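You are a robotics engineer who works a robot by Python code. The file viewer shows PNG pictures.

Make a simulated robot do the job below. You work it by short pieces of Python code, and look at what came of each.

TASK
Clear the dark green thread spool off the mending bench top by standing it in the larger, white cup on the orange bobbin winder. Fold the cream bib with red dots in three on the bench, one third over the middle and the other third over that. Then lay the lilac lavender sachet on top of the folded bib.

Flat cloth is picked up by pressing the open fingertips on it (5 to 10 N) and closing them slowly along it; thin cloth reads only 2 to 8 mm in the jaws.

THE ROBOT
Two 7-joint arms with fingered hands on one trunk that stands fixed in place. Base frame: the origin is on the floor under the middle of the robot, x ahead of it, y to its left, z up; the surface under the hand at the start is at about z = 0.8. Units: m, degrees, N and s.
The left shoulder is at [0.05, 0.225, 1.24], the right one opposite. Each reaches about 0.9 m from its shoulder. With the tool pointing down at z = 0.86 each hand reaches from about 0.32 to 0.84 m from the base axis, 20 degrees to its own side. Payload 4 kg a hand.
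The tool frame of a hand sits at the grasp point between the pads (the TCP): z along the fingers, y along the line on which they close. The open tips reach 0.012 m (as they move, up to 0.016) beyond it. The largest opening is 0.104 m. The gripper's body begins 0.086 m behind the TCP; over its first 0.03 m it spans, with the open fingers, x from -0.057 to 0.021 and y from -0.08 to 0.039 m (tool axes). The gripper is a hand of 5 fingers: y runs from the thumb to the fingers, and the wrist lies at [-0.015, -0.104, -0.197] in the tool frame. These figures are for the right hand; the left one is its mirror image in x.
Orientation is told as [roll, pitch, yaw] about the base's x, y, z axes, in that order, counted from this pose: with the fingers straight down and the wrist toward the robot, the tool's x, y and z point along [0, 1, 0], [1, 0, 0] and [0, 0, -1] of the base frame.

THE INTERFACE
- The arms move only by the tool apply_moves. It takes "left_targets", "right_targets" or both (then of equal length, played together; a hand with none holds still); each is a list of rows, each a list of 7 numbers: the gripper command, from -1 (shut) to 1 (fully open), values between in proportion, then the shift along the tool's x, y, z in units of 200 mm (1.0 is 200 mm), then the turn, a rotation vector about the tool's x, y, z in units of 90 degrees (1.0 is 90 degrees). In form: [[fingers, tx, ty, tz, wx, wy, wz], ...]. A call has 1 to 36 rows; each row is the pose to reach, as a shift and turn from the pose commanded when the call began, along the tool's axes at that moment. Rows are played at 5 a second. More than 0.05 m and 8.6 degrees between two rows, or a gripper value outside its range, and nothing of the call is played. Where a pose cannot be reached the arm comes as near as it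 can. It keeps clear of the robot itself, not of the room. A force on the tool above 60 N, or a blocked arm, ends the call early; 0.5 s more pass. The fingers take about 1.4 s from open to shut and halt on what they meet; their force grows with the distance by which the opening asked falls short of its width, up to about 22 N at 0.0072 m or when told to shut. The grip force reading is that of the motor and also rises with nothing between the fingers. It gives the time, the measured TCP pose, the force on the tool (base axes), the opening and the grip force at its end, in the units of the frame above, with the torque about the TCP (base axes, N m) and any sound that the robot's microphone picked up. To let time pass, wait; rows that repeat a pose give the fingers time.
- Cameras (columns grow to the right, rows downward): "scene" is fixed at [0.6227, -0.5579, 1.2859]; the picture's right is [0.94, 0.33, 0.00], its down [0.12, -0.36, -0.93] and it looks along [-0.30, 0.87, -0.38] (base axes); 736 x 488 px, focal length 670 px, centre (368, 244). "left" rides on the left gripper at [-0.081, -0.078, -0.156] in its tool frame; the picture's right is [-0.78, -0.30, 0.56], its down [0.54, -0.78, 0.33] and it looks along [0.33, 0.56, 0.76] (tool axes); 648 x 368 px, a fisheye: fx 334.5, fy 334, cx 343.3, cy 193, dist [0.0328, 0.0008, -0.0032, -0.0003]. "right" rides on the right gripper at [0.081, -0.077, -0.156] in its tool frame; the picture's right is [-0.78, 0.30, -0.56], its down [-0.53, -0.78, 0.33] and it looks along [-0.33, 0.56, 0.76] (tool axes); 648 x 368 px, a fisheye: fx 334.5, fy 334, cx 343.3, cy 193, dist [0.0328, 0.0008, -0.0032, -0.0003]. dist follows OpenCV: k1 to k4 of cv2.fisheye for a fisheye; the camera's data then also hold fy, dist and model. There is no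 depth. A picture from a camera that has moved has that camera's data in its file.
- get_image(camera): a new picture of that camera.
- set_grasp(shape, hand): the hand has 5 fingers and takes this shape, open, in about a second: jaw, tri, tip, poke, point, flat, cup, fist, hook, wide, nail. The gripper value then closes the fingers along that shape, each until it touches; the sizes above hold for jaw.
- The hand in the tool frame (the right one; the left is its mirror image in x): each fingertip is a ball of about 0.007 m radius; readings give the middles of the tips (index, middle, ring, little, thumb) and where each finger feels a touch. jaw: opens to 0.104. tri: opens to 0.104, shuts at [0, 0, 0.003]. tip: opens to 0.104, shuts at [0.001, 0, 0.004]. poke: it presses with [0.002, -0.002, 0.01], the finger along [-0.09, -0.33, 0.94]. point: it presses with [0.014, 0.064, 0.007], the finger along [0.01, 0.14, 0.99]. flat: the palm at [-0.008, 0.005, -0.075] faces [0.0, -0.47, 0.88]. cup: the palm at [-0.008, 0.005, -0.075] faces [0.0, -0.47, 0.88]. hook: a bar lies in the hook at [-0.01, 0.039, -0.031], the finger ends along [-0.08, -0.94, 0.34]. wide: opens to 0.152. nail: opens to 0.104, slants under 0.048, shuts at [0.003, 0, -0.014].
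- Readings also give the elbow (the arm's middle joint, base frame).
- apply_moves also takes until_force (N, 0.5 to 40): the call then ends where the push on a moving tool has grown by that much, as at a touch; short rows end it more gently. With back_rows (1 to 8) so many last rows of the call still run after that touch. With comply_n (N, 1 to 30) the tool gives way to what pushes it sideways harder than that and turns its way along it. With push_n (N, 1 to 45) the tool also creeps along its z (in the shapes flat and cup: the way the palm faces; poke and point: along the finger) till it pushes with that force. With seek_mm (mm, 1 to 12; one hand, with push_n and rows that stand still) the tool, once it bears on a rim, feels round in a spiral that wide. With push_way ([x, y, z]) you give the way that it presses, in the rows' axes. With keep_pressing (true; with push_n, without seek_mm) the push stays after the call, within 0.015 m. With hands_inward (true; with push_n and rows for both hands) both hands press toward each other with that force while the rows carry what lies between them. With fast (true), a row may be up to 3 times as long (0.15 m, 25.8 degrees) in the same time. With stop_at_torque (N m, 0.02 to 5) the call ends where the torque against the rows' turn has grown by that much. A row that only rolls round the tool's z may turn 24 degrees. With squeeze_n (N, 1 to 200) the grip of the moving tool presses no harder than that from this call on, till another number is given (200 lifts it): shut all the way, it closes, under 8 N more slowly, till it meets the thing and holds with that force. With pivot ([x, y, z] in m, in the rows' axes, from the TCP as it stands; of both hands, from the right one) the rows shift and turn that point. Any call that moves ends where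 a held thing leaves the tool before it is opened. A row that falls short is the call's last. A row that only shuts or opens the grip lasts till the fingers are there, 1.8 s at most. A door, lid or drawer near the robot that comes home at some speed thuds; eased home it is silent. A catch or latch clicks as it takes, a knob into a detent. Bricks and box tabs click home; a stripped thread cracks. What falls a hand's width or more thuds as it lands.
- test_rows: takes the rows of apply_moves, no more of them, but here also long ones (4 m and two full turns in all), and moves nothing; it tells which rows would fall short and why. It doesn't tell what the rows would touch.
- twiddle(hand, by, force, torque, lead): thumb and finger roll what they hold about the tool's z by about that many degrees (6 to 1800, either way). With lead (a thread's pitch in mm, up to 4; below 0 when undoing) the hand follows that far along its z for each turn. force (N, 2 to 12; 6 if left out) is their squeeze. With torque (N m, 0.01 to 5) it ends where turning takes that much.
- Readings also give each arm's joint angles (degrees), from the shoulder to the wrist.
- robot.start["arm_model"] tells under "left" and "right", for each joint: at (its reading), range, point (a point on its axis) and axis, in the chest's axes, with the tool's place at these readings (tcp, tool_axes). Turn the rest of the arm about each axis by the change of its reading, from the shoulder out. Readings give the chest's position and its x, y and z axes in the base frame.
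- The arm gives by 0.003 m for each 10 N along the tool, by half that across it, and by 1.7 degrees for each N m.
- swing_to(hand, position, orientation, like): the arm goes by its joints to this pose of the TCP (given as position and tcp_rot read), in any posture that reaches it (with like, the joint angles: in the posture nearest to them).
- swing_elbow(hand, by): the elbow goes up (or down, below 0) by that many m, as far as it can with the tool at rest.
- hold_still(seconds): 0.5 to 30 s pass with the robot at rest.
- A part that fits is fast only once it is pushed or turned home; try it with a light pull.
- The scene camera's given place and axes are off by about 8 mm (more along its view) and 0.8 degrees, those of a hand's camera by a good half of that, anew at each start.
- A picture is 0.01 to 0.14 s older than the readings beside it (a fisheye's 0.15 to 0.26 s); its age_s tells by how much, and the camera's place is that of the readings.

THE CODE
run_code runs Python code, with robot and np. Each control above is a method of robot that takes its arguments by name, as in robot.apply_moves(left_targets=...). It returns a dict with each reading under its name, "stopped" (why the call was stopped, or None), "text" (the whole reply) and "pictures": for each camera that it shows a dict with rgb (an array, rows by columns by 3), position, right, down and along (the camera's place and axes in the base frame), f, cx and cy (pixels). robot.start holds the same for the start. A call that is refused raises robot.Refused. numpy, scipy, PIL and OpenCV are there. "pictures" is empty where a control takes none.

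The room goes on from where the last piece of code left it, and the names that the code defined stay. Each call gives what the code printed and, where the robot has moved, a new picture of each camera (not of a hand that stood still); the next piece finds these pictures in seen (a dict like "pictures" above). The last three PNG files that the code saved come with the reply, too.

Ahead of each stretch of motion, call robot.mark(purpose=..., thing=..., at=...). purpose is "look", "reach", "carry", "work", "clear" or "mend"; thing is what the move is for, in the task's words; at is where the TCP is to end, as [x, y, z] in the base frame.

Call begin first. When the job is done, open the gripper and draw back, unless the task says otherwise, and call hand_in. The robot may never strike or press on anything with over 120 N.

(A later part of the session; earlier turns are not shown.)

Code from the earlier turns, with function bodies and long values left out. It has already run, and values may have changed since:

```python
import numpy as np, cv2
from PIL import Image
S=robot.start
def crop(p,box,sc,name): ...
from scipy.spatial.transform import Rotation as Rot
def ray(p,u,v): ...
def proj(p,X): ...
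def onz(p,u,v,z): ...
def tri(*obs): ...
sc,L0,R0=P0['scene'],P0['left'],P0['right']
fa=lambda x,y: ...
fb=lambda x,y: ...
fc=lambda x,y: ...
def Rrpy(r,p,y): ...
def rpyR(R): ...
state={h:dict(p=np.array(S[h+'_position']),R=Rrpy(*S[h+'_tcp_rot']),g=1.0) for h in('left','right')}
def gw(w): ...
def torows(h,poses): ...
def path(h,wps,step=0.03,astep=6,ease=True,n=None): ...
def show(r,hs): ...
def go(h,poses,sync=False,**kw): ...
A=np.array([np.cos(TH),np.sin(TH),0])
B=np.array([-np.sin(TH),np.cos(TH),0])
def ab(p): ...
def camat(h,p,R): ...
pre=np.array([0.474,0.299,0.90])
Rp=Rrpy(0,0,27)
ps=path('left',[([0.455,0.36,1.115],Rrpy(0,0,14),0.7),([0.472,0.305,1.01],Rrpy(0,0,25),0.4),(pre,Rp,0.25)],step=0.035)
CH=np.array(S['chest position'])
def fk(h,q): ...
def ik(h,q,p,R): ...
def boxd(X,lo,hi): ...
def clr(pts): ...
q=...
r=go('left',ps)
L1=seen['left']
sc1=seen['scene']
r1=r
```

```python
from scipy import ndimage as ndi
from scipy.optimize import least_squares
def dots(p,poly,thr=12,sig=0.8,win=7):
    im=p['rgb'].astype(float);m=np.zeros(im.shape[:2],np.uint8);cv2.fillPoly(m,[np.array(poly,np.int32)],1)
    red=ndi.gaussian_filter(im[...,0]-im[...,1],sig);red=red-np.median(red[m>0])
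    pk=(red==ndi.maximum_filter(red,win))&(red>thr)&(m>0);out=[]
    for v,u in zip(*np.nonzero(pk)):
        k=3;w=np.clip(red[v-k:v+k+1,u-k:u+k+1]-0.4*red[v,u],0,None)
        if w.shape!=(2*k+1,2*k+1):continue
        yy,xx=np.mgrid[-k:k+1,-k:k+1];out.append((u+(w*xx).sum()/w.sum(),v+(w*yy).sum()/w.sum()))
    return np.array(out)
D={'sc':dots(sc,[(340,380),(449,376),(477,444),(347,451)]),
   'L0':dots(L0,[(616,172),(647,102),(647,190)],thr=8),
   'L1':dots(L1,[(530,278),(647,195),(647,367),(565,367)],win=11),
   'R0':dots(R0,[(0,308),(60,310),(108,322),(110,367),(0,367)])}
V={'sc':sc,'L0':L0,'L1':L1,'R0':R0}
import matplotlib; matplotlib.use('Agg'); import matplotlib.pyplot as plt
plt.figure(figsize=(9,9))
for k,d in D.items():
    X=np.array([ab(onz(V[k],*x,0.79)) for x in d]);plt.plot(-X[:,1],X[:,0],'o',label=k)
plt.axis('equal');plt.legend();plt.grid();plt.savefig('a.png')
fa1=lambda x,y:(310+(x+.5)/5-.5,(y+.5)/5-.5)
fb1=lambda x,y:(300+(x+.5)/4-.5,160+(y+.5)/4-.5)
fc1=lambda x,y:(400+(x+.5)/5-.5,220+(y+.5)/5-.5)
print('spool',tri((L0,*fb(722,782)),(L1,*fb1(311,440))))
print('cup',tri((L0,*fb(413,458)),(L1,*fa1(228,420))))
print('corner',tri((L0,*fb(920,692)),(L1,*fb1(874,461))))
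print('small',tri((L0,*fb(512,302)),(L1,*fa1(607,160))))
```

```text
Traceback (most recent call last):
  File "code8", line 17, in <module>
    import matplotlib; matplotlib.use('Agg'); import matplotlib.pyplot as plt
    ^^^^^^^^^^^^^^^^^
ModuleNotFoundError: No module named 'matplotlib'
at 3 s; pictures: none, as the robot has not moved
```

```python
def plotab(sets,name,a0=0.33,a1=0.56,b0=-0.22,b1=0.01,s=4000):
    im=np.full((int((a1-a0)*s),int((b1-b0)*s),3),255,np.uint8);cols=[(255,0,0),(0,160,0),(0,0,255),(200,0,200),(0,0,0)]
    for i,(k,X) in enumerate(sets.items()):
        cv2.putText(im,k,(10,20+20*i),0,0.6,cols[i%5],2)
        for x in X: cv2.circle(im,(int((b1-x[1])*s),int((a1-x[0])*s)),5,cols[i%5],-1)
    Image.fromarray(im).save(name)
plotab({k:np.array([ab(onz(V[k],*x,0.79)) for x in d]) for k,d in D.items()},'a.png')
fa1=lambda x,y:(310+(x+.5)/5-.5,(y+.5)/5-.5)
fb1=lambda x,y:(300+(x+.5)/4-.5,160+(y+.5)/4-.5)
fc1=lambda x,y:(400+(x+.5)/5-.5,220+(y+.5)/5-.5)
print('spool',tri((L0,*fb(722,782)),(L1,*fb1(311,440))))
print('cup',tri((L0,*fb(413,458)),(L1,*fa1(228,420))))
print('corner',tri((L0,*fb(920,692)),(L1,*fb1(874,461))))
print('small',tri((L0,*fb(512,302)),(L1,*fa1(607,160))))
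```

```text
spool (array([0.4731, 0.3048, 0.8511]), [0.0006, 0.0006])
cup (array([0.63  , 0.3263, 0.8678]), [0.0014, 0.0014])
corner (array([0.4722, 0.2146, 0.8031]), [0.0003, 0.0003])
small (array([0.667 , 0.2553, 0.8629]), [0.0009, 0.0009])
at 3 s; pictures: a.png
```

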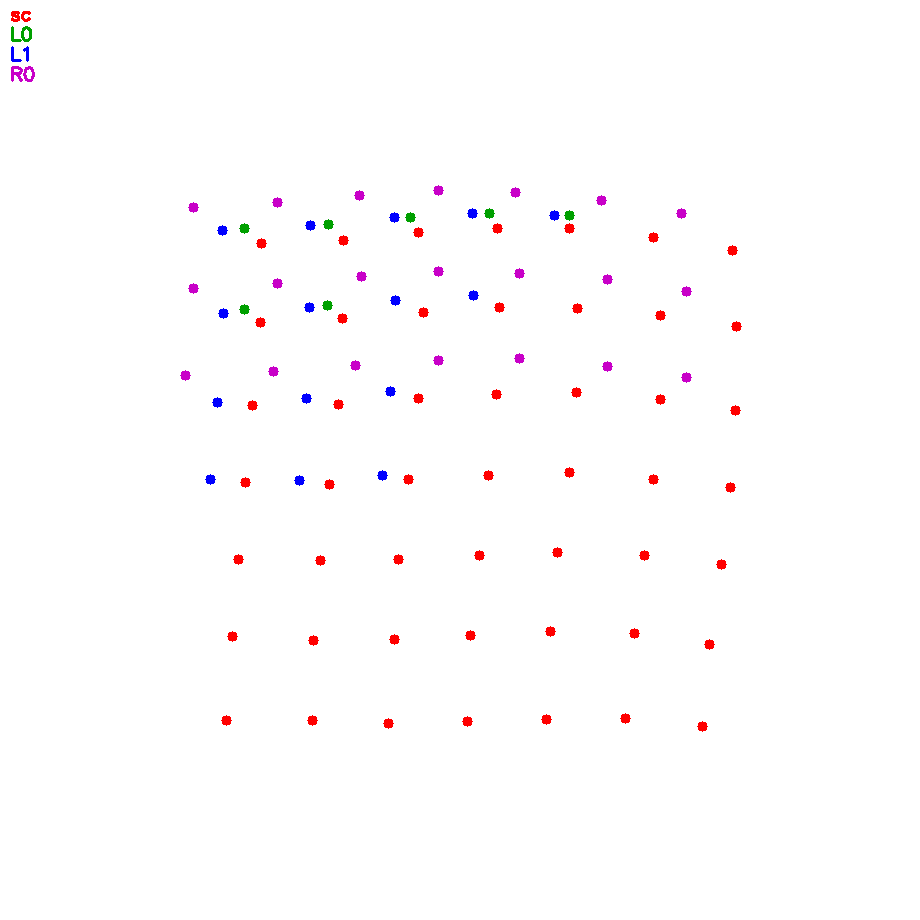

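```python
def tipw(r,h,i):
    return np.array(r[h+'_position'])+Rrpy(*r[h+'_tcp_rot'])@np.array(r[h+'_fingertips'][i])
def corr(p,x):
    c=dict(p);M=np.array([p['right'],p['down'],p['along']]).T
    c['position']=p['position']+M@x[:3];M2=M@Rot.from_rotvec(x[3:]).as_matrix()
    c['right'],c['down'],c['along']=M2.T;return c
camof={'sc':'scene','L0':'left','L1':'left','R0':'right'}
obs=[] # view, pointname, uv, sigma
base=np.array([ab(onz(sc,*x,0.79)) for x in D['sc']])
for i,x in enumerate(D['sc']): obs.append(('sc',f'd{i}',x,0.5))
for k,off in dict(L0=(0.004,0.004),L1=(0.003,0.008),R0=(0.009,0.014)).items():
    for x in D[k]:
        X=ab(onz(V[k],*x,0.79))[:2]-off;i=np.argmin(np.linalg.norm(base[:,:2]-X,axis=1));obs.append((k,f'd{i}',x,0.5))
obs+=[('sc','spool',fc1(335,439),.4),('L0','spool',fb(722,782),.4),('L1','spool',fb1(311,440),.4),
('L0','cup',fb(413,458),.5),('L1','cup',fa1(228,420),.5),
('sc','small',fc1(1055,595),1),('L0','small',fb(512,302),.6),('L1','small',fa1(607,160),.6),('R0','small',fc(126,383),.6),
('sc','dfl',fa(453,392),.7),('L0','dfl',fb(920,692),.7),('L1','dfl',fb1(874,461),.7),
('sc','dfr',fa(547,618),.7),('R0','dfr',fc(335,957),.7),
('sc','bolt',fa(725,726),.7),('R0','bolt',fc(586,885),.7),('L0','bolt',fb(1062,122),.7),
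('sc','btn',fc1(793,731),.7),('L1','btn',fa1(874,493),.7),
('L0','pin',fb(428,378),.7),('L1','pin',fa1(402,277),.7),('R0','pin',fc(53,342),.7)]
fs=lambda x,y:(360+(x+.5)/3-.5,40+(y+.5)/3-.5)
known=[('L1',tipw(r1,'left',0),fb1(145,170),1.5),('L1',tipw(r1,'left',1),fb1(62,222),1.5),('L1',tipw(r1,'left',4),fb1(283,655),2),
('sc',tipw(r1,'left',4),fc1(194,313),1),('sc',tipw(r1,'left',0),fc1(475,308),1),('sc',tipw(S,'right',4),fc1(635,205),1.5),('sc',tipw(S,'right',0),fs(985,755),2),('sc',tipw(S,'left',4),fs(208,152),1),
('R0',tipw(S,'right',0),(250+412/4,100+265/4),2),('R0',tipw(S,'right',1),(250+485/4,100+325/4),1.5),('R0',tipw(S,'right',2),(250+573/4,100+363/4),1.5),('R0',tipw(S,'right',4),(250+185/4,100+975/4),2)]
def BA(obs,known,zt=None):
    names=sorted({o[1] for o in obs});X0=[]
    for n in names:
        oo=[(V[o[0]],*o[2]) for o in obs if o[1]==n]
        X0.append(onz(*oo[0],0.8) if n[0]=='d' else tri(*oo)[0])
    cams=['scene','left','right'];pri={'scene':[.005,.005,.008]+[.008]*3,'left':[.003]*3+[.005]*3,'right':[.003]*3+[.005]*3}
    def res(x):
        C={k:corr(V[k],x[6*cams.index(camof[k]):][:6]) for k in V};X=dict(zip(names,x[19:].reshape(-1,3)))
        e=[(proj(C[k],X[n])-uv)/s for k,n,uv,s in obs]+[(proj(C[k],P)-uv)/s for k,P,uv,s in known]
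        e+=[x[6*i:6*i+6]/pri[c] for i,c in enumerate(cams)]+[[(X[n][2]-x[18])/0.0005] for n in names if n[0]=='d']
        if zt: e.append([(x[18]-zt)/0.0007])
        return np.concatenate(e)
    o=least_squares(res,np.r_[np.zeros(18),0.8,np.ravel(X0)],loss='soft_l1',x_scale=0.001)
    x=o.x;print('rms',np.sqrt(np.mean(o.fun**2)),'z',x[18]);
    print('known res',o.fun[2*len(obs):2*len(obs)+2*len(known)].round(1))
    return {c:x[6*i:6*i+6] for i,c in enumerate(cams)},dict(zip(names,x[19:].reshape(-1,3))),x[18]
CAL,PT,ZT=BA(obs,known)
print(CAL)
for n in PT:
    if not n[1].isdigit(): print(n,PT[n],ab(PT[n]))
C=lambda p,c:corr(p,CAL[c])
csc=C(sc,'scene');cL1=C(L1,'left')
for n,c in dict(nl=(103,409),fl=(453,392),fr=(547,618),nr=(127,646)).items(): print(n,ab(onz(csc,*fa(*c),ZT)))
zs=PT['spool'][2];print('spool dia',np.linalg.norm(onz(cL1,*fb1(322,364),zs)-onz(cL1,*fb1(315,520),zs)))
zc=PT['cup'][2]
print('cup outer',np.linalg.norm(onz(cL1,*fa1(135,480),zc)-onz(cL1,*fa1(318,355),zc)),'inner',np.linalg.norm(onz(cL1,*fa1(148,472),zc)-onz(cL1,*fa1(305,363),zc)))
for z in(.845,.85,.855,.86):print(z,proj(cL1,[*PT['cup'][:2],z])*5-[1550,0]+2)
```

```text
rms 0.5283614842343162 z 0.8016532083482645
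known res [ 1.1 -0.4 -0.3  0.2 -0.1  1.   0.  -0.2  0.3 -0.4  0.8  0.7 -2.2 -6.
  1.1  0.1 -0.1  0.4  0.  -1.8 -0.2  0.4  0.1 -0.1]
{'scene': array([ 0.005 , -0.0074,  0.0079,  0.0075, -0.0006,  0.0048]), 'left': array([ 0.    , -0.0024,  0.0007, -0.0003, -0.0007,  0.0045]), 'right': array([ 0.0013,  0.0045,  0.0001, -0.0038,  0.0024, -0.0009])}
bolt [ 0.6109 -0.0005  0.833 ] [ 0.544  -0.2778  0.833 ]
btn [0.6095 0.2253 0.8299] [ 0.6454 -0.076   0.8299]
cup [0.6311 0.3261 0.8678] [0.7104 0.0041 0.8678]
dfl [0.474  0.2151 0.8017] [ 0.52   -0.0235  0.8017]
dfr [0.5408 0.0733 0.8018] [ 0.5151 -0.1802  0.8018]
pin [0.665  0.2992 0.8548] [ 0.7283 -0.0353  0.8548]
small [0.6678 0.255  0.8632] [ 0.7108 -0.076   0.8632]
spool [0.4748 0.3048 0.852 ] [0.5614 0.056  0.852 ]
nl [ 0.3646 -0.0147  0.8017]
fl [ 0.52   -0.0234  0.8017]
fr [ 0.516  -0.1793  0.8017]
nr [ 0.3591 -0.1727  0.8017]
spool dia 0.027412403132873873
cup outer 0.039560511792944376 inner 0.03404548372013259
0.845 [294.8714 487.4224]
0.85 [280.7989 472.7607]
0.855 [266.3861 457.7998]
0.86 [251.6246 442.5347]
at 3 s; pictures: none, as the robot has not moved
```

```python
gp=np.array([*PT['spool'][:2],0.838])-0.002*B
ps=path('left',[([gp[0],gp[1],0.87],Rp,0.15),(gp,Rp,0.0)],step=0.016)
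t=robot.test_rows(left_targets=torows('left',ps));print(t['text'])
if 'every row is in reach' in t['text']:
    robot.mark(purpose='reach',thing='dark green thread spool',at=gp.tolist())
    r=go('left',ps+[(gp,Rp,-0.3),(gp,Rp,-1)],squeeze_n=9)
    print(r['text'])
```

```text
left hand would fall short: row 5 (row 5: joint 1, 2 at its end (1 is at the shoulder); short by 0.011 m and 0.0 degrees; another posture of the arm reaches the last pose)
left fingertips at the last pose, as now bent (base frame): [[0.514, 0.316, 0.834], [0.506, 0.331, 0.834], [0.501, 0.346, 0.838], [0.494, 0.361, 0.851], [0.441, 0.285, 0.835]]
at 3 s; pictures: scene
```

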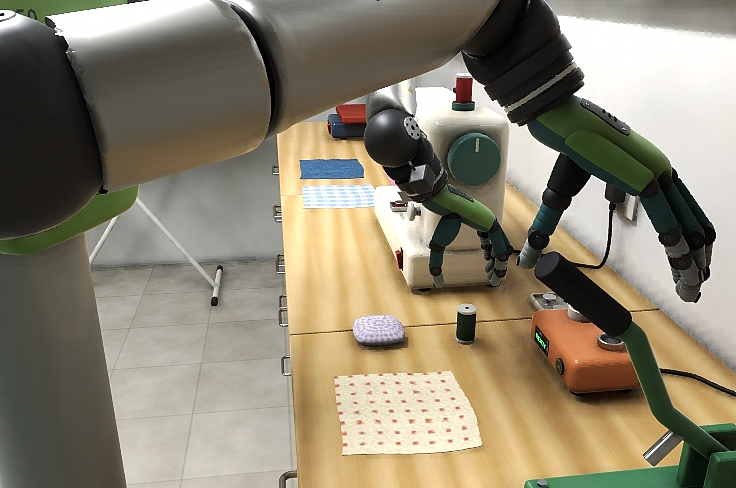

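```python
def ikb(h,q0,p,R,w=1e-3):
    rg=np.array(S['arm_model'][h]['range'],float);q0=np.clip(np.array(q0,float),rg[:,0]+1e-3,rg[:,1]-1e-3)
    def f(q):
        pc,Rc,_,_=fk(h,q);return np.r_[p-pc,0.3*Rot.from_matrix(R@Rc.T).as_rotvec(),w*np.radians(q-q0)]
    o=least_squares(f,q0,bounds=(rg[:,0],rg[:,1]));return o.x,np.linalg.norm(o.fun[:6])
qL=r1['left_joint angles']
for yaw in(-30,-15,0,15,27,45,60):
  for pit in (0,8):
    R=Rot.from_euler('z',yaw,degrees=True).as_matrix()@Rrpy(0,pit,0)
    q,e=ikb('left',qL,np.array([.4757,.303,.84]),R);pts=fk('left',q)[2];print(yaw,pit,q.round(0),round(e,4),ab(pts[3]),ab(pts[5]),round(clr(pts),3))
print('other branch')
for q0 in ([60,50,-60,120,80,-90,40],[30,50,-30,120,80,-90,40],[90,45,-100,120,60,-80,90],[110,45,-140,120,40,-60,120]):
    q,e=ikb('left',q0,pre,Rp);pts=fk('left',q)[2];print(q.round(0),round(e,4),ab(pts[3]),round(clr(pts),3))
    for s in np.linspace(0,1,6):
        p_,R_,pts,_=fk('left',np.array(qL)*(1-s)+q*s);print('   ',ab(p_),rpyR(R_).round(0),round(clr(pts),3))
```

```text
-30 0 [-66. 129.  15. 110. -12. -12. 116.] 0.0 [0.4583 0.3214 1.3137] [0.5172 0.1498 1.0373] 0.037
-30 8 [-64. 137.  12. 108.  14.  -8.  98.] 0.0 [0.4693 0.2758 1.3376] [0.5327 0.126  1.0499] 0.056
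-15 0 [-66. 132.  14. 114.  -1. -25. 120.] 0.0 [0.464  0.3054 1.3191] [0.4939 0.1351 1.0373] 0.059
-15 8 [-65. 136.  15. 111.  23. -19. 102.] 0.0 [0.4693 0.2804 1.333 ] [0.5151 0.1161 1.0499] 0.067
0 0 [-66. 139.  12. 117.   6. -37. 132.] 0.0 [0.4738 0.2676 1.3305] [0.4752 0.1149 1.0373] 0.084
0 8 [-66. 136.  17. 113.  29. -30. 110.] 0.0 [0.4713 0.2787 1.3277] [0.5006 0.102  1.0499] 0.08
15 0 [-66. 147.  11. 118.  16. -44. 145.] 0.0009 [0.48   0.2183 1.3427] [0.4627 0.091  1.0382] 0.11
15 8 [-66. 141.  17. 114.  33. -37. 125.] 0.0 [0.4766 0.2508 1.3353] [0.4903 0.0846 1.0499] 0.099
27 0 [-66. 147.  14. 119.  28. -49. 146.] 0.0092 [0.48   0.2172 1.3432] [0.4595 0.0745 1.0458] 0.123
27 8 [-66. 146.  16. 114.  39. -41. 135.] 0.0 [0.4795 0.2242 1.3418] [0.4855 0.0691 1.0499] 0.116
45 0 [-66. 147.  18. 118.  44. -56. 149.] 0.0226 [0.4799 0.2159 1.3439] [0.4626 0.0521 1.0573] 0.137
45 8 [-66. 147.  18. 114.  52. -48. 142.] 0.0087 [0.4799 0.2159 1.3439] [0.4855 0.0512 1.0574] 0.13
60 0 [-66. 147.  21. 116.  56. -60. 153.] 0.0339 [0.4799 0.2149 1.3445] [0.4711 0.0363 1.0665] 0.145
60 8 [-66. 147.  21. 113.  62. -52. 148.] 0.0178 [0.4799 0.2152 1.3443] [0.4907 0.0392 1.0647] 0.138
other branch
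[ 42.  63. -62. 124.  28. -84.  86.] 0.0 [0.3959 0.3912 1.1166] 0.106
    [0.5593 0.0511 0.9005] [ 0. -0. 27.] 0.132
    [0.6177 0.1888 0.9547] [ 5. -9. 39.] 0.083
    [0.6103 0.2697 0.9557] [  5. -10.  49.] 0.069
    [0.5865 0.262  0.918 ] [ 3. -5. 51.] 0.064
    [0.5706 0.1751 0.8887] [ 1.  0. 43.] 0.08
    [0.5581 0.0512 0.9   ] [ 0.  0. 27.] 0.106
[ 21.  53. -35. 124.  21. -91.  71.] 0.0 [0.3546 0.3763 1.0397] 0.12
    [0.5593 0.0511 0.9005] [ 0. -0. 27.] 0.132
    [0.6169 0.1762 0.9506] [ 5. -9. 37.] 0.087
    [0.6145 0.2551 0.9538] [  7. -11.  45.] 0.067
    [0.5924 0.257  0.9207] [ 6. -7. 47.] 0.063
    [0.5744 0.1802 0.8906] [ 3. -1. 41.] 0.082
    [0.5581 0.0512 0.9   ] [-0.  0. 27.] 0.12
[  81.   65. -107.  124.   33.  -75.  101.] 0.0 [0.4337 0.3769 1.2087] 0.106
    [0.5593 0.0511 0.9005] [ 0. -0. 27.] 0.132
    [0.6187 0.2205 0.9615] [ 4. -9. 44.] 0.075
    [0.5948 0.2991 0.9455] [ 1. -7. 57.] 0.072
    [0.5653 0.2542 0.8921] [-3.  2. 57.] 0.069
    [0.553  0.1416 0.8722] [-5.  6. 45.] 0.087
    [0.5581 0.0512 0.9   ] [ 0.  0. 27.] 0.106
[ 112.   52. -146.  124.   37.  -63.  119.] 0.0 [0.4596 0.3221 1.3066] 0.126
    [0.5593 0.0511 0.9005] [ 0. -0. 27.] 0.132
    [0.6095 0.2455 0.9525] [ 0. -7. 51.] 0.07
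    [0.5646 0.2858 0.9011] [-7.  2. 64.] 0.072
    [0.5267 0.1713 0.8444] [-13.  14.  58.] 0.086
    [0.5103 0.0531 0.8486] [-14.  14.  40.] 0.103
    [0.5581 0.0512 0.9   ] [ 0.  0. 27.] 0.126
at 3 s; pictures: none, as the robot has not moved
```

```python
Rg=Rrpy(0,0,0)
gp=np.array([*PT['spool'][:2],0.839])-0.002*Rg[:,0]
ps=path('left',[([gp[0],gp[1],0.872],Rrpy(0,0,6),0.15),(gp,Rg,0.0)],step=0.016,astep=7)
cp=np.array([*PT['cup'][:2],0.893])-0.002*Rg[:,0]
ex=[(gp+[0,0,.08],Rg,0),(cp+[0,0,.04],Rg,0),(cp,Rg,0)]
t=robot.test_rows(left_targets=torows('left',ps+ex));print(t['text'])
for p,R,g in ps: print(p,rpyR(R).round(1),round(g,2))
if 'every row is in reach' in t['text']:
    robot.mark(purpose='reach',thing='dark green thread spool',at=gp.tolist())
    r=go('left',ps+[(gp,Rg,-1)],squeeze_n=9)
    print(r['text'])
```

```text
every row is in reach
left fingertips at the last pose, as now bent (base frame): [[0.671, 0.319, 0.889], [0.671, 0.336, 0.889], [0.673, 0.352, 0.893], [0.674, 0.368, 0.906], [0.592, 0.325, 0.89]]
[0.4742 0.3    0.8969] [ 0.   0.  22.4] 0.24
[0.4745 0.3013 0.891 ] [ 0.   0.  16.5] 0.22
[0.4747 0.3024 0.8825] [ 0.   0.  10.6] 0.19
[0.4748 0.3028 0.8722] [0.  0.  6.1] 0.15
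[0.4748 0.3028 0.8603] [0.  0.  2.9] 0.1
[0.4748 0.3028 0.8482] [0.  0.  0.9] 0.04
[0.4748 0.3028 0.839 ] [-0.  0. -0.] -0.0
t 7.3 stopped None
left pos [0.4753, 0.3036, 0.8388] rot [0.0, -0.1, 0.0] F [-0.2, 0.2, 0.3] M [-0.01, 0.01, 0.0] w 0.0 gf 8.8 elbow [0.2976, 0.457, 1.3269] q [-66.6, 137.6, 13.5, 116.7, 7.0, -37.1, 130.4]
time_s: 7.3
left_position: [0.4753, 0.3036, 0.8388]
left_tcp_rot: [0.0, -0.1, 0.0]
left_contact_force: [-0.2, 0.2, 0.3]
left_moment: [-0.01, 0.01, 0.0]
left_gripper_width: 0.0
left_grip_force: 8.8
left_shape: jaw
left_fingertips: [[-0.0062, 0.0036, 0.0042], [0.0113, 0.0026, 0.004], [0.0277, 0.0029, -0.0004], [0.0431, 0.0061, -0.012], [0.0002, -0.0069, 0.0033]]
left_joint angles: [-66.6, 137.6, 13.5, 116.7, 7.0, -37.1, 130.4]
left_elbow: [0.2976, 0.457, 1.3269]
right_position: [0.6413, -0.0282, 1.0749]
right_tcp_rot: [0.0, 0.0, 0.0]
right_contact_force: [-0.6, 0.1, -0.3]
right_moment: [-0.03, 0.0, -0.01]
right_gripper_width: 0.1037
right_grip_force: 0.0
right_shape: jaw
right_fingertips: [[0.0057, 0.0576, 0.0029], [-0.0108, 0.0599, 0.0038], [-0.0283, 0.0589, 0.0], [-0.0429, 0.0573, -0.0196], [0.0003, -0.06, 0.002]]
right_joint angles: [87.6, 21.1, -81.2, 87.0, 53.7, -82.0, 65.6]
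right_elbow: [0.3835, -0.3324, 1.2276]
left joints allow a turn about the tool's z of: [30.0, -10.0]
chest position: [0.0006, -0.0001, 1.2405]
chest axes: [[1.0, 0.0, 0.0], [0.0, 1.0, 0.0], [0.0, 0.0, 1.0]]
at 7 s; pictures: scene, left
```

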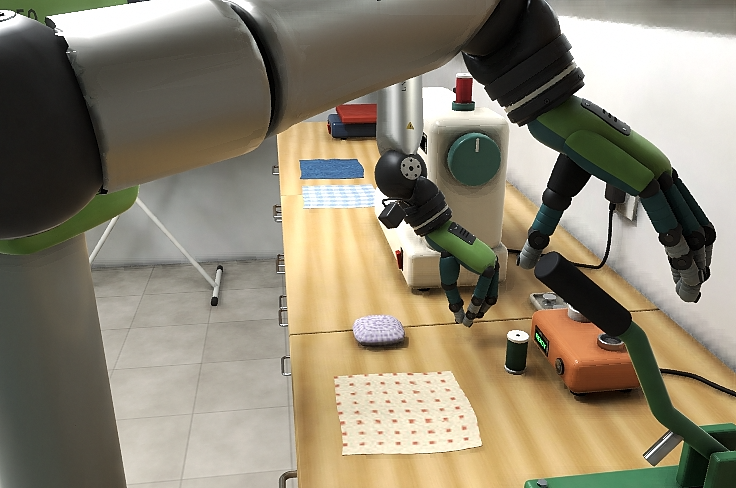

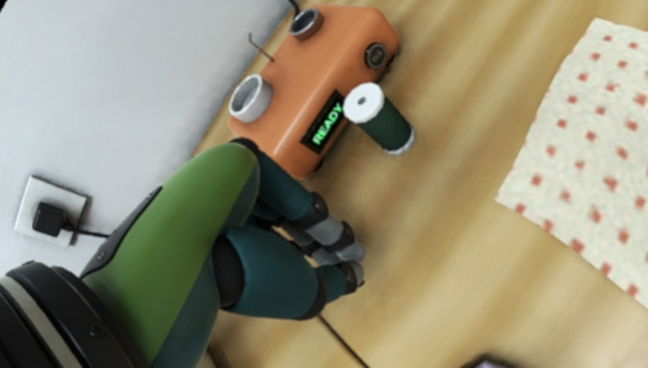

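```python
L2=seen['left'];sc2=seen['scene'];r2=r
crop(L2,(210,0,450,190),5,'a.png')
crop(L2,(200,130,420,350),5,'b.png')
crop(sc2,(400,220,660,410),5,'c.png')
cL2=C(L2,'left')
for i in range(5): print(i,(proj(cL2,tipw(r2,'left',i))-[200,130])*5+2,(proj(csc,tipw(r2,'left',i))-[400,220])*5+2)
print((proj(cL2,PT['spool'])-[200,130])*5+2)
```

```text
0 [773.4737 609.1788] [340.8415 507.9227]
1 [659.6998 684.8994] [349.4057 479.4309]
2 [535.4016 736.5874] [362.1015 441.323 ]
3 [376.3752 752.4949] [384.8681 385.1123]
4 [753.9703 713.3025] [309.1571 489.5406]
[644.4786 643.3678]
at 7 s; pictures: a.png, b.png, c.png
```

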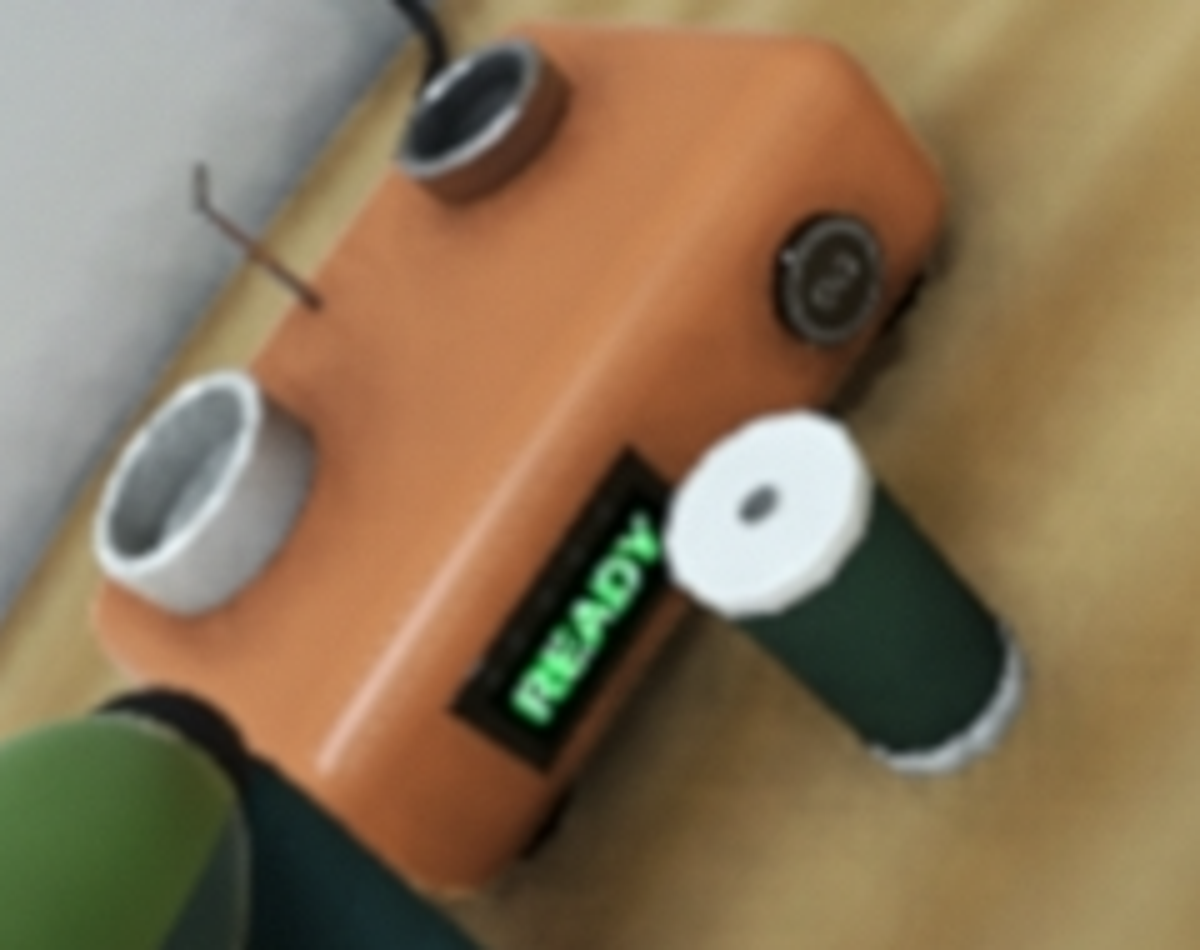

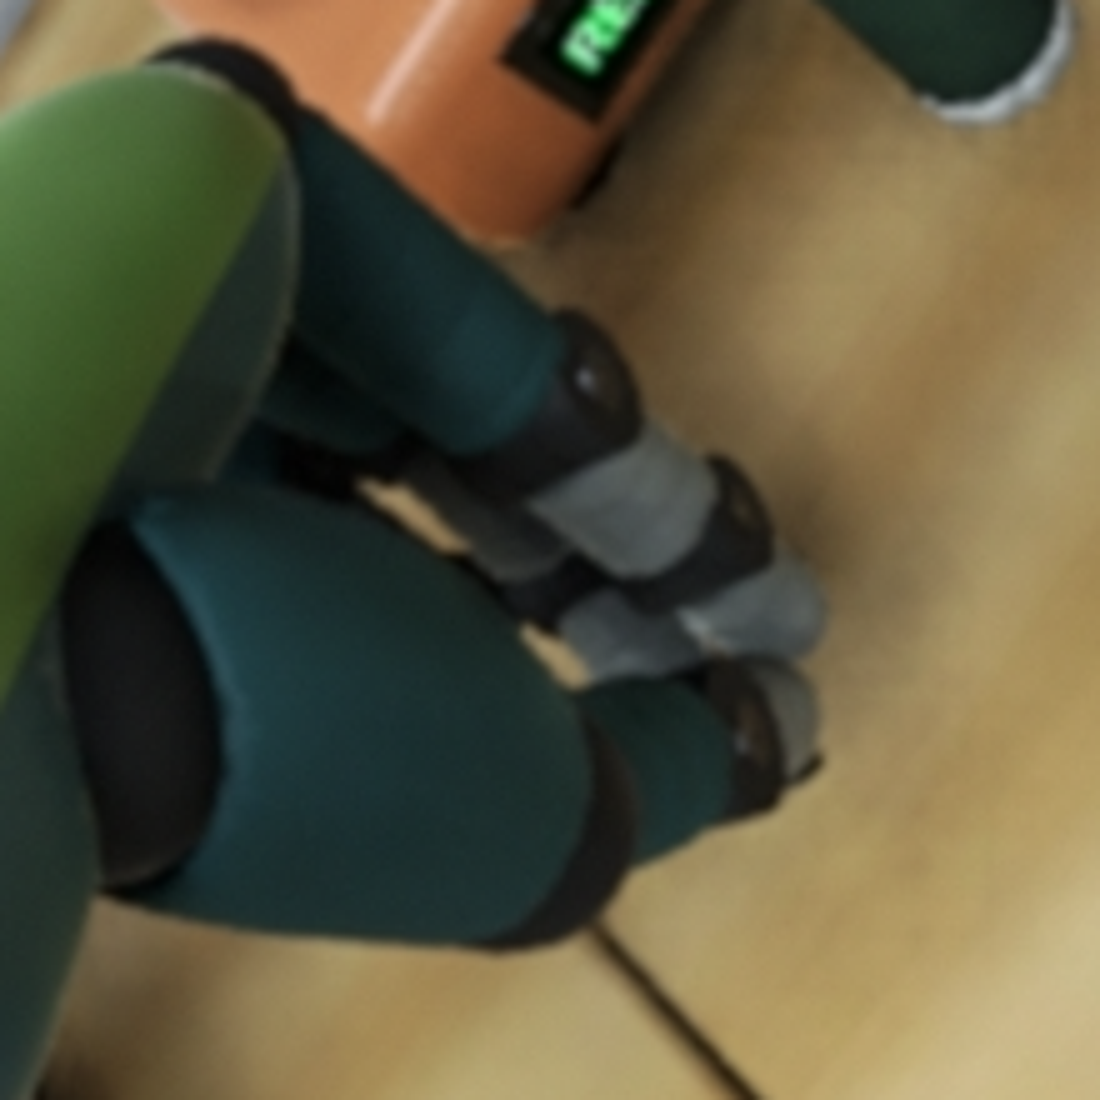

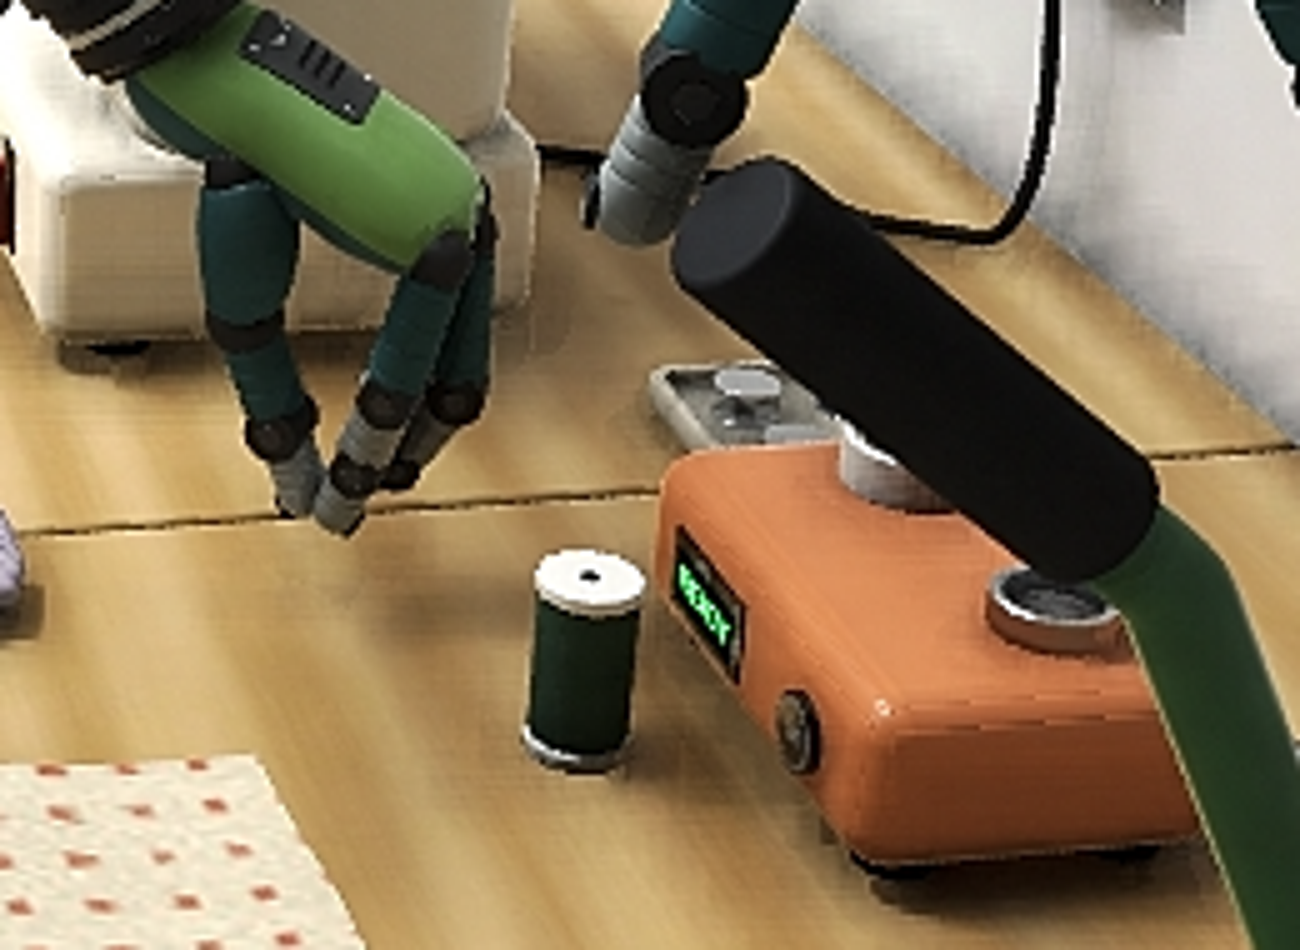

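```python
fa2=lambda x,y:(210+(x+.5)/5-.5,(y+.5)/5-.5)
fb2=lambda x,y:(200+(x+.5)/5-.5,130+(y+.5)/5-.5)
V['L2']=L2;camof['L2']='left'
obs+=[('L2','spool2',fa2(759,504),.4),('sc','spool2',fc1(590,576),.4),('L2','cup',fa2(177,477),.5),('L2','small',fa2(468,108),.6),('L2','btn',fa2(833,280),.7),('L2','pin',fa2(318,303),.7),('L2','dfl',(496,199),1),('L2','dfr',(596,17.5),1),
 ('L2','q1',fa2(629,444),.6),('L1','q1',fa1(638,592),.6),('sc','q1',fc1(745,603),1),('L2','q2',fa2(450,710),.6),('L1','q2',fa1(398,760),.6),('sc','q2',fc1(678,525),1)]
known=[k for i,k in enumerate(known) if i!=6]+[('L2',tipw(r2,'left',0),fb2(775,607),1),('sc',tipw(r2,'left',0),fc1(339,510),1)]
CAL,PT,ZT=BA(obs,known);print(CAL)
for n in PT:
    if not n[1].isdigit() or n[0]=='q': print(n,PT[n],ab(PT[n]))
csc=C(sc,'scene')
qL=r2['left_joint angles']
for yaw in(-60,-45,-30,-15,0,15,27,45):
    R=Rrpy(0,0,yaw)
    q,e=ikb('left',qL,np.array([*PT['spool2'][:2],.84]),R);pts=fk('left',q)[2]
    q2,e2=ikb('left',q,np.array([*PT['cup'][:2],.893]),R);pts2=fk('left',q2)[2]
    print(yaw,q.round(0),round(e,4),round(clr(pts),3),'|',q2.round(0),round(e2,4),round(clr(pts2),3))
print('right')
for yaw in(27,45,60,75,90):
  for lean in (0,-10,-20):
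    R=Rot.from_euler('z',yaw,degrees=True).as_matrix()@Rrpy(0,lean,0)
    q,e=ikb('right',S['right_joint angles'],np.array([*PT['spool2'][:2],.84]),R)
    q2,e2=ikb('right',q,np.array([*PT['cup'][:2],.893]),R)
    print(yaw,lean,q.round(0),round(e,4),'|',q2.round(0),round(e2,4))
```

```text
rms 0.40561358118770047 z 0.8024491233198207
known res [ 0.8 -0.3 -0.6  0.3 -0.3  1.2 -0.1  0.1  0.3 -0.1  0.2  0.3  1.   0.3
 -0.1  0.4  0.1 -1.8 -0.2  0.5  0.1 -0.  -0.8  0.7  0.4 -0. ]
{'scene': array([ 0.007 , -0.0057,  0.0093,  0.0097, -0.0024,  0.005 ]), 'left': array([ 0.0001, -0.0026,  0.001 , -0.0003, -0.0001,  0.0032]), 'right': array([ 0.0014,  0.0046,  0.0001, -0.0028,  0.0021, -0.0008])}
bolt [ 0.611  -0.0004  0.8336] [ 0.5443 -0.2778  0.8336]
btn [0.6094 0.2252 0.8306] [ 0.6452 -0.076   0.8306]
cup [0.6308 0.3258 0.8685] [0.7099 0.0039 0.8685]
dfl [0.4741 0.2146 0.8025] [ 0.5199 -0.024   0.8025]
dfr [0.541  0.0733 0.8026] [ 0.5153 -0.1803  0.8026]
pin [0.6644 0.2982 0.8564] [ 0.7274 -0.0359  0.8564]
q1 [0.5917 0.2624 0.8437] [ 0.6463 -0.0348  0.8437]
q2 [0.5708 0.3041 0.8432] [0.6467 0.0118 0.8432]
small [0.6676 0.2548 0.864 ] [ 0.7105 -0.076   0.864 ]
spool [0.4749 0.3043 0.8526] [0.5613 0.0555 0.8526]
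spool2 [0.5541 0.2482 0.8533] [ 0.6064 -0.0304  0.8533]
-60 [-66. 147.  13.  94.  41.  18.  54.] 0.0319 0.099 | [-66. 147.  11.  75.  25.  34.  73.] 0.0306 0.092
-45 [-66. 147.  14. 101. -64.  -8. 172.] 0.0304 0.105 | [-66. 147.  11.  78.  30.  24.  80.] 0.0158 0.092
-30 [-66. 147.  14. 102. -30. -11. 151.] 0.0207 0.104 | [-66. 147.  12.  81.  35.  13.  87.] 0.0043 0.098
-15 [-66. 147.  16. 105.   5. -20. 129.] 0.0225 0.113 | [-66. 147.  14.  86.  31.  -1. 103.] 0.0005 0.109
0 [-66. 147.  19. 108.  22. -30. 125.] 0.0291 0.126 | [-66. 147.  17.  89.  47. -14.  99.] 0.0 0.123
15 [-66. 147.  22. 109.  34. -39. 127.] 0.0393 0.139 | [-66. 147.  21.  92.  52. -27. 105.] 0.0043 0.138
27 [-66. 147.  24. 110.  42. -45. 131.] 0.0493 0.148 | [-66. 147.  24.  93.  57. -36. 111.] 0.0132 0.149
45 [-66. 147.  27. 110.  54. -53. 137.] 0.0657 0.161 | [-66. 147.  27.  93.  65. -48. 119.] 0.0304 0.163
right
27 0 [ 67. -15. -96.  55.  40. -55.  59.] 0.0 | [ 72. -23. -90.  39.  47. -48.  48.] 0.0519
27 -10 [ 66. -11. -98.  64.  24. -54.  72.] 0.0 | [ 69. -23. -90.  40.  33. -44.  57.] 0.0327
27 -20 [  63.   -9. -100.   68.    7.  -53.   84.] 0.0 | [ 65. -23. -90.  41.  15. -41.  68.] 0.0174
45 0 [ 67. -12. -94.  55.  50. -46.  35.] 0.0 | [ 73. -23. -90.  34.  63. -41.  20.] 0.0459
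45 -10 [ 66.  -7. -97.  64.  35. -39.  50.] 0.0 | [ 70. -23. -90.  34.  55. -33.  25.] 0.0225
45 -20 [ 61.  -3. -95.  69.  14. -35.  62.] 0.0 | [ 67. -23. -90.  34.  41. -24.  35.] 0.003
60 0 [ 65. -12. -88.  51.  63. -44.   6.] 0.0 | [ 73. -23. -90.  31.  80. -39.  -7.] 0.0488
60 -10 [ 66.  -6. -95.  60.  57. -30.  18.] 0.0 | [ 71. -23. -90.  29.  83. -30. -11.] 0.0257
60 -20 [  67.   -2. -101.   65.   39.  -18.   39.] 0.0 | [ 69. -23. -90.  27.  92. -20. -23.] 0.0069
75 0 [ 62. -14. -78.  43.  73. -48. -25.] 0.0 | [ 74. -23. -90.  28.  96. -41. -32.] 0.0584
75 -10 [ 59.  -8. -77.  52.  75. -39. -27.] 0.0 | [ 72. -23. -90.  25. 107. -35. -44.] 0.0388
75 -20 [ 53.  -4. -73.  56.  79. -32. -37.] 0.0 | [ 70. -23. -90.  21. 125. -30. -62.] 0.024
90 0 [ 62. -21. -67.  29.  79. -57. -53.] 0.0 | [ 74. -23. -90.  25. 107. -47. -53.] 0.0732
90 -10 [ 57. -15. -63.  37.  83. -53. -59.] 0.0 | [ 73. -23. -90.  22. 120. -43. -65.] 0.059
90 -20 [ 52. -13. -56.  40.  87. -51. -69.] 0.0 | [ 71. -23. -90.  18. 135. -42. -79.] 0.0496
at 7 s; pictures: none, as the robot has not moved
```

```python
def ike(h,q0,p,R,ez):
    rg=np.array(S['arm_model'][h]['range'],float);q0=np.clip(np.array(q0,float),rg[:,0]+1e-3,rg[:,1]-1e-3)
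    def f(q):
        pc,Rc,pts,_=fk(h,q);return np.r_[p-pc,0.3*Rot.from_matrix(R@Rc.T).as_rotvec(),0.1*(pts[3][2]-ez)]
    o=least_squares(f,q0,bounds=(rg[:,0],rg[:,1]));return o.x,np.linalg.norm(o.fun[:6])
sp2=np.array([*PT['spool2'][:2],.839]);cupp=np.array([*PT['cup'][:2],.894])
for ez in(1.05,1.12,1.18,1.24):
    q,e=ike('left',[60,50,-80,110,30,-80,120],sp2+[0,0,.08],Rrpy(0,0,75),ez);print('ez',ez)
    for p,y in((sp2+[0,0,.08],75),(sp2+[0,0,.04],75),(sp2,75),(sp2+[0,0,.04],75),(sp2+[0,0,.085],70),(cupp+[-.04,-.04,.03],62),(cupp+[0,0,.03],55),(cupp,55)):
        q,e=ik('left',q,p,Rrpy(0,0,y));pts=fk('left',q)[2];print('  ',q.round(0),round(e,4),ab(pts[3]),round(clr(pts),3))
```

```text
ez 1.05
   [  63.   36.  -74.   96.   39. -115.  124.] 0.0001 [0.4702 0.228  1.114 ] 0.067
   [  60.   35.  -76.   93.   37. -111.  126.] 0.0 [0.464  0.2261 1.0985] 0.067
   [  58.   34.  -78.   90.   34. -107.  127.] 0.0 [0.4574 0.2221 1.0834] 0.072
   [  60.   35.  -76.   93.   37. -111.  126.] 0.0 [0.464  0.2261 1.0985] 0.067
   [  64.   38.  -75.   99.   39. -113.  121.] 0.0 [0.4708 0.2363 1.1192] 0.068
   [  66.   42.  -76.   94.   37. -102.  109.] 0.0 [0.4714 0.2566 1.1333] 0.066
   [ 68.  44. -76.  87.  37. -92.  97.] 0.0 [0.4718 0.2674 1.1435] 0.061
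   [ 65.  43. -77.  85.  36. -89.  98.] 0.0 [0.469  0.2641 1.1318] 0.05
ez 1.12
   [  65.   37.  -76.   96.   41. -114.  125.] 0.0 [0.4724 0.2284 1.12  ] 0.068
   [  62.   36.  -78.   93.   38. -110.  127.] 0.0 [0.4665 0.2262 1.1043] 0.066
   [  59.   34.  -80.   90.   36. -106.  128.] 0.0 [0.4601 0.2219 1.0889] 0.07
   [  62.   36.  -78.   93.   38. -110.  127.] 0.0 [0.4665 0.2262 1.1043] 0.066
   [  65.   38.  -77.   99.   40. -112.  122.] 0.0 [0.4729 0.2366 1.1253] 0.07
   [  67.   42.  -78.   94.   39. -102.  110.] 0.0001 [0.4732 0.2568 1.139 ] 0.068
   [ 69.  44. -78.  87.  38. -91.  98.] 0.0 [0.4733 0.2676 1.1487] 0.064
   [ 67.  43. -79.  85.  37. -88.  99.] 0.0 [0.4706 0.2642 1.1368] 0.052
ez 1.18
   [  78.   37.  -95.   96.   53. -106.  134.] 0.0 [0.4893 0.2244 1.18  ] 0.099
   [  75.   36.  -96.   93.   51. -102.  135.] 0.0 [0.4863 0.219  1.1619] 0.084
   [ 72.  35. -98.  90.  48. -98. 136.] 0.0 [0.4823 0.2118 1.1435] 0.072
   [  75.   36.  -96.   93.   51. -102.  135.] 0.0 [0.4863 0.219  1.1619] 0.084
   [  79.   39.  -95.   99.   52. -104.  130.] 0.0 [0.489  0.2322 1.1853] 0.102
   [ 81.  42. -97.  94.  49. -94. 117.] 0.0 [0.4865 0.2523 1.1942] 0.101
   [ 82.  44. -97.  87.  48. -84. 105.] 0.0 [0.4845 0.2636 1.1992] 0.097
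   [ 79.  43. -98.  85.  46. -82. 106.] 0.0 [0.4839 0.2584 1.1862] 0.082
ez 1.24
   [  91.   35. -113.   96.   64.  -96.  140.] 0.0 [0.4965 0.2073 1.24  ] 0.147
   [  88.   33. -114.   93.   61.  -93.  141.] 0.0 [0.4965 0.1987 1.2192] 0.128
   [  84.   32. -116.   90.   59.  -90.  142.] 0.0 [0.4949 0.189  1.1976] 0.112
   [  88.   33. -114.   93.   61.  -93.  141.] 0.0 [0.4965 0.1987 1.2193] 0.128
   [  93.   36. -113.   99.   62.  -94.  137.] 0.0 [0.4957 0.2148 1.2455] 0.149
   [  94.   40. -115.   94.   58.  -86.  124.] 0.0 [0.4928 0.2356 1.2495] 0.141
   [  94.   42. -116.   87.   57.  -77.  111.] 0.0 [0.4904 0.2482 1.2494] 0.132
   [  91.   40. -117.   85.   55.  -74.  112.] 0.0 [0.4919 0.2412 1.2349] 0.116
at 7 s; pictures: none, as the robot has not moved
```

```python
HP=np.array([[x,y,z] for x in(-.024,.058) for y in(-.068,.074) for z in(.011,-.06,-.12)]+[[-.10,-.078,-.156],[.015,-.104,-.197]])
def hclr(p,R):
    W=p+HP@R.T
    return min(min(boxd(X,[.535,.19,.79],[.68,.55,1.085]),boxd(X,[.505,.2,.79],[.68,.6,.875]),boxd(X,[.58,.28,.79],[.64,.34,1.135]),boxd(X,[.64,-.11,.79],[.75,.04,.89]),boxd(X,[.59,-.05,.79],[.62,-.01,.855]),X[2]-.80,.89-X@A,boxd(X,[.45,-.40,.79],[.72,-.2,1.35])) for X in W)
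def swingeval(q0,q1,n=11):
    P=[];c=[];ca=[]
    for s in np.linspace(0,1,n):
        p_,R_,pts,_=fk('left',q0*(1-s)+q1*s);P.append(p_);c.append(hclr(p_,R_));ca.append(clr(pts))
    P=np.array(P);d=P[-1]-P[0];u=np.clip((P-P[0])@d/(d@d+1e-12),0,1)
    dev=np.linalg.norm(P-P[0]-u[:,None]*d,axis=1).max();sink=min(P[0,2],P[-1,2])-P[:,2].min()
    return min(c[1:-1]),min(ca),dev,sink,np.linalg.norm(np.diff(P,axis=0),axis=1).sum(),P
res=[]
ends={}
for ze in(.92,.96,1.0,1.05):
  for ez in (1.24,1.28):
    ends[(ze,ez)]=ike('left',[91,35,-113,96,64,-96,140],np.array([*sp2[:2],ze]),Rrpy(0,0,75),ez)[0]
cur=state['left']['p']
for x in(.40,.46,.52):
  for y in(.18,.24,.30):
    for z in(.95,1.0,1.05,1.1):
      for yaw in(20,50):
        q=np.array(qL,float);e=0
        for s in(.33,.66,1): q,e=ik('left',q,cur+(np.array([x,y,z])-cur)*[s*s,s*s,s],Rrpy(0,0,yaw*s*s))
        if e>1e-3: continue
        for k,qe in ends.items():
            c,ca,dev,sink,ln,P=swingeval(q,qe,8)
            res.append((ln+np.linalg.norm([x,y,z]-cur)+k[0]-.84,c,ca,dev,sink,x,y,z,yaw,*k))
res=np.array(res);print(len(res))
ok=res[(res[:,1]>.04)&(res[:,3]<.195)&(res[:,4]<.045)]
print(ok[np.argsort(ok[:,0])][:15].round(3));print(res[np.argsort(-res[:,1])][:10].round(3));print(res[np.argsort(res[:,3])][:10].round(3))
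```

```text
520
[]
[[ 1.128  0.     0.106  0.233  0.077  0.46   0.3    1.1   50.     1.05
   1.24 ]
 [ 1.071  0.     0.067  0.237  0.085  0.46   0.3    1.05  50.     1.
   1.28 ]
 [ 1.07   0.     0.067  0.247  0.078  0.46   0.3    1.05  50.     1.
   1.24 ]
 [ 1.048  0.     0.044  0.238  0.077  0.46   0.3    1.05  50.     0.96
   1.28 ]
 [ 1.045  0.     0.046  0.25   0.069  0.46   0.3    1.05  50.     0.96
   1.24 ]
 [ 1.026  0.     0.029  0.254  0.062  0.46   0.3    1.05  50.     0.92
   1.24 ]
 [ 1.072  0.     0.105  0.204  0.082  0.46   0.3    1.1   20.     1.05
   1.28 ]
 [ 1.073  0.     0.105  0.211  0.078  0.46   0.3    1.1   20.     1.05
   1.24 ]
 [ 1.034  0.     0.08   0.207  0.069  0.46   0.3    1.1   20.     1.
   1.28 ]
 [ 1.035  0.     0.08   0.216  0.063  0.46   0.3    1.1   20.     1.
   1.24 ]]
[[ 0.915  0.     0.051  0.16   0.044  0.4    0.3    1.1   20.     0.92
   1.28 ]
 [ 0.931  0.     0.074  0.165  0.047  0.4    0.3    1.1   20.     0.96
   1.28 ]
 [ 0.956  0.     0.093  0.168  0.056  0.4    0.3    1.1   20.     1.
   1.28 ]
 [ 0.998  0.     0.116  0.17   0.07   0.4    0.3    1.1   20.     1.05
   1.28 ]
 [ 1.002  0.     0.116  0.177  0.065  0.4    0.3    1.1   20.     1.05
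   1.24 ]
 [ 0.911  0.     0.056  0.178  0.037  0.4    0.3    1.1   20.     0.92
   1.24 ]
 [ 0.933  0.     0.073  0.18   0.04   0.4    0.3    1.1   20.     0.96
   1.24 ]
 [ 0.961  0.     0.093  0.18   0.049  0.4    0.3    1.1   20.     1.
   1.24 ]
 [ 1.04   0.     0.117  0.181  0.069  0.4    0.3    1.1   50.     1.05
   1.28 ]
 [ 1.001  0.     0.093  0.181  0.055  0.4    0.3    1.1   50.     1.
   1.28 ]]
at 7 s; pictures: none, as the robot has not moved
```

```python
def rowsim(q,p0,y0,p1,y1,n=6):
    q=np.array(q,float)
    for s in np.linspace(0,1,n+1)[1:]:
        q,e=ik('left',q,p0+(np.array(p1)-p0)*[s*s,s*s,s*(2-s)],Rrpy(0,0,y0+(y1-y0)*s*s))
    return q,e
q,e=rowsim(qL,cur,0,[.46,.3,1.1],20);print(q.round(0),[ab(x) for x in swingeval(q,ends[(1.05,1.24)],8)[5]])
ends={}
for pe in([.554,.248,1.0],[.554,.248,1.1],[.50,.20,1.05],[.45,.20,1.0],[.42,.15,1.0],[.48,.25,1.15]):
  for ye in(30,75):
    for ez in (1.24,1.3):
      qe,e=ike('left',[91,35,-113,96,64,-96,140],np.array(pe),Rrpy(0,0,ye),ez)
      if e<1e-3: ends[(*pe,ye,ez)]=qe
res=[]
for x,y in((.34,.30),(.38,.26),(.38,.34),(.42,.3),(.42,.38),(.46,.34)):
    for z in(1.0,1.1,1.16,1.22):
      for yaw in(-20,0,25):
        q,e=rowsim(qL,cur,0,[x,y,z],yaw,4)
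        if e>1e-3: continue
        for k,qe in ends.items():
            c,ca,dev,sink,ln,P=swingeval(q,qe,8)
            res.append((ln+np.linalg.norm([x,y,z]-cur)+np.linalg.norm(np.array(k[:3])-sp2),c,ca,dev,sink,x,y,z,yaw,*k))
res=np.array(res);print(len(res))
np.set_printoptions(linewidth=200)
ok=res[(res[:,1]>.03)&(res[:,3]<.195)&(res[:,4]<.045)]
print(ok[np.argsort(ok[:,0])][:15].round(3));print(res[np.argsort(-res[:,1])][:10].round(3))
```

```text
[-16. 147.   6. 132.  74. -38. 100.] [array([0.5461, 0.0585, 1.1   ]), array([0.6028, 0.1692, 1.1337]), array([0.6168, 0.2435, 1.1057]), array([0.6162, 0.2497, 1.0444]), array([0.6131, 0.1942, 0.9911]), array([0.6086, 0.1095, 0.9718]), array([0.6049, 0.0289, 0.9919]), array([ 0.6064, -0.0304,  1.0499])]
851
[[  0.963   0.035   0.136   0.119   0.      0.38    0.34    1.16  -20.      0.45    0.2     1.     30.      1.3  ]
 [  0.974   0.038   0.14    0.135   0.      0.38    0.34    1.16  -20.      0.45    0.2     1.     30.      1.24 ]
 [  0.999   0.042   0.135   0.125   0.      0.42    0.3     1.16  -20.      0.45    0.2     1.     30.      1.3  ]
 [  1.011   0.043   0.14    0.14    0.      0.42    0.3     1.16  -20.      0.45    0.2     1.     30.      1.24 ]
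 [  1.021   0.049   0.142   0.151   0.      0.38    0.34    1.16  -20.      0.5     0.2     1.05   30.      1.3  ]
 [  1.032   0.041   0.109   0.135   0.      0.42    0.38    1.22  -20.      0.554   0.248   1.     30.      1.3  ]
 [  1.034   0.048   0.148   0.127   0.      0.38    0.34    1.16  -20.      0.42    0.15    1.     30.      1.3  ]
 [  1.036   0.046   0.139   0.136   0.      0.38    0.34    1.16  -20.      0.42    0.15    1.     30.      1.24 ]
 [  1.047   0.045   0.149   0.166   0.      0.38    0.34    1.16  -20.      0.5     0.2     1.05   30.      1.24 ]
 [  1.06    0.058   0.12    0.155   0.      0.38    0.34    1.22  -20.      0.554   0.248   1.     30.      1.3  ]
 [  1.062   0.032   0.11    0.162   0.      0.42    0.38    1.22  -20.      0.554   0.248   1.     30.      1.24 ]
 [  1.063   0.068   0.128   0.13    0.      0.42    0.38    1.22  -20.      0.45    0.2     1.     30.      1.3  ]
 [  1.063   0.066   0.145   0.167   0.      0.42    0.3     1.16  -20.      0.5     0.2     1.05   30.      1.3  ]
 [  1.063   0.045   0.146   0.12    0.      0.42    0.3     1.16  -20.      0.42    0.15    1.     30.      1.3  ]
 [  1.064   0.063   0.132   0.138   0.      0.42    0.38    1.22  -20.      0.45    0.2     1.     30.      1.24 ]]
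[[  1.274   0.137   0.21    0.212   0.      0.34    0.3     1.22  -20.      0.48    0.25    1.15   30.      1.3  ]
 [  1.221   0.131   0.207   0.187   0.      0.38    0.34    1.22  -20.      0.48    0.25    1.15   30.      1.3  ]
 [  1.311   0.122   0.17    0.226   0.      0.34    0.3     1.22  -20.      0.48    0.25    1.15   30.      1.24 ]
 [  1.245   0.12    0.19    0.211   0.      0.34    0.3     1.22  -20.      0.554   0.248   1.1    30.      1.3  ]
 [  1.256   0.12    0.205   0.203   0.      0.42    0.3     1.22  -20.      0.48    0.25    1.15   30.      1.3  ]
 [  1.206   0.115   0.161   0.203   0.      0.34    0.3     1.22  -20.      0.5     0.2     1.05   30.      1.24 ]
 [  1.252   0.115   0.17    0.203   0.      0.38    0.34    1.22  -20.      0.48    0.25    1.15   30.      1.24 ]
 [  1.196   0.113   0.204   0.162   0.      0.42    0.38    1.22  -20.      0.48    0.25    1.15   30.      1.3  ]
 [  1.223   0.111   0.17    0.173   0.      0.42    0.38    1.22  -20.      0.48    0.25    1.15   30.      1.24 ]
 [  1.291   0.107   0.166   0.23    0.      0.34    0.3     1.22  -20.      0.554   0.248   1.1    30.      1.24 ]]
at 7 s; pictures: none, as the robot has not moved
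```

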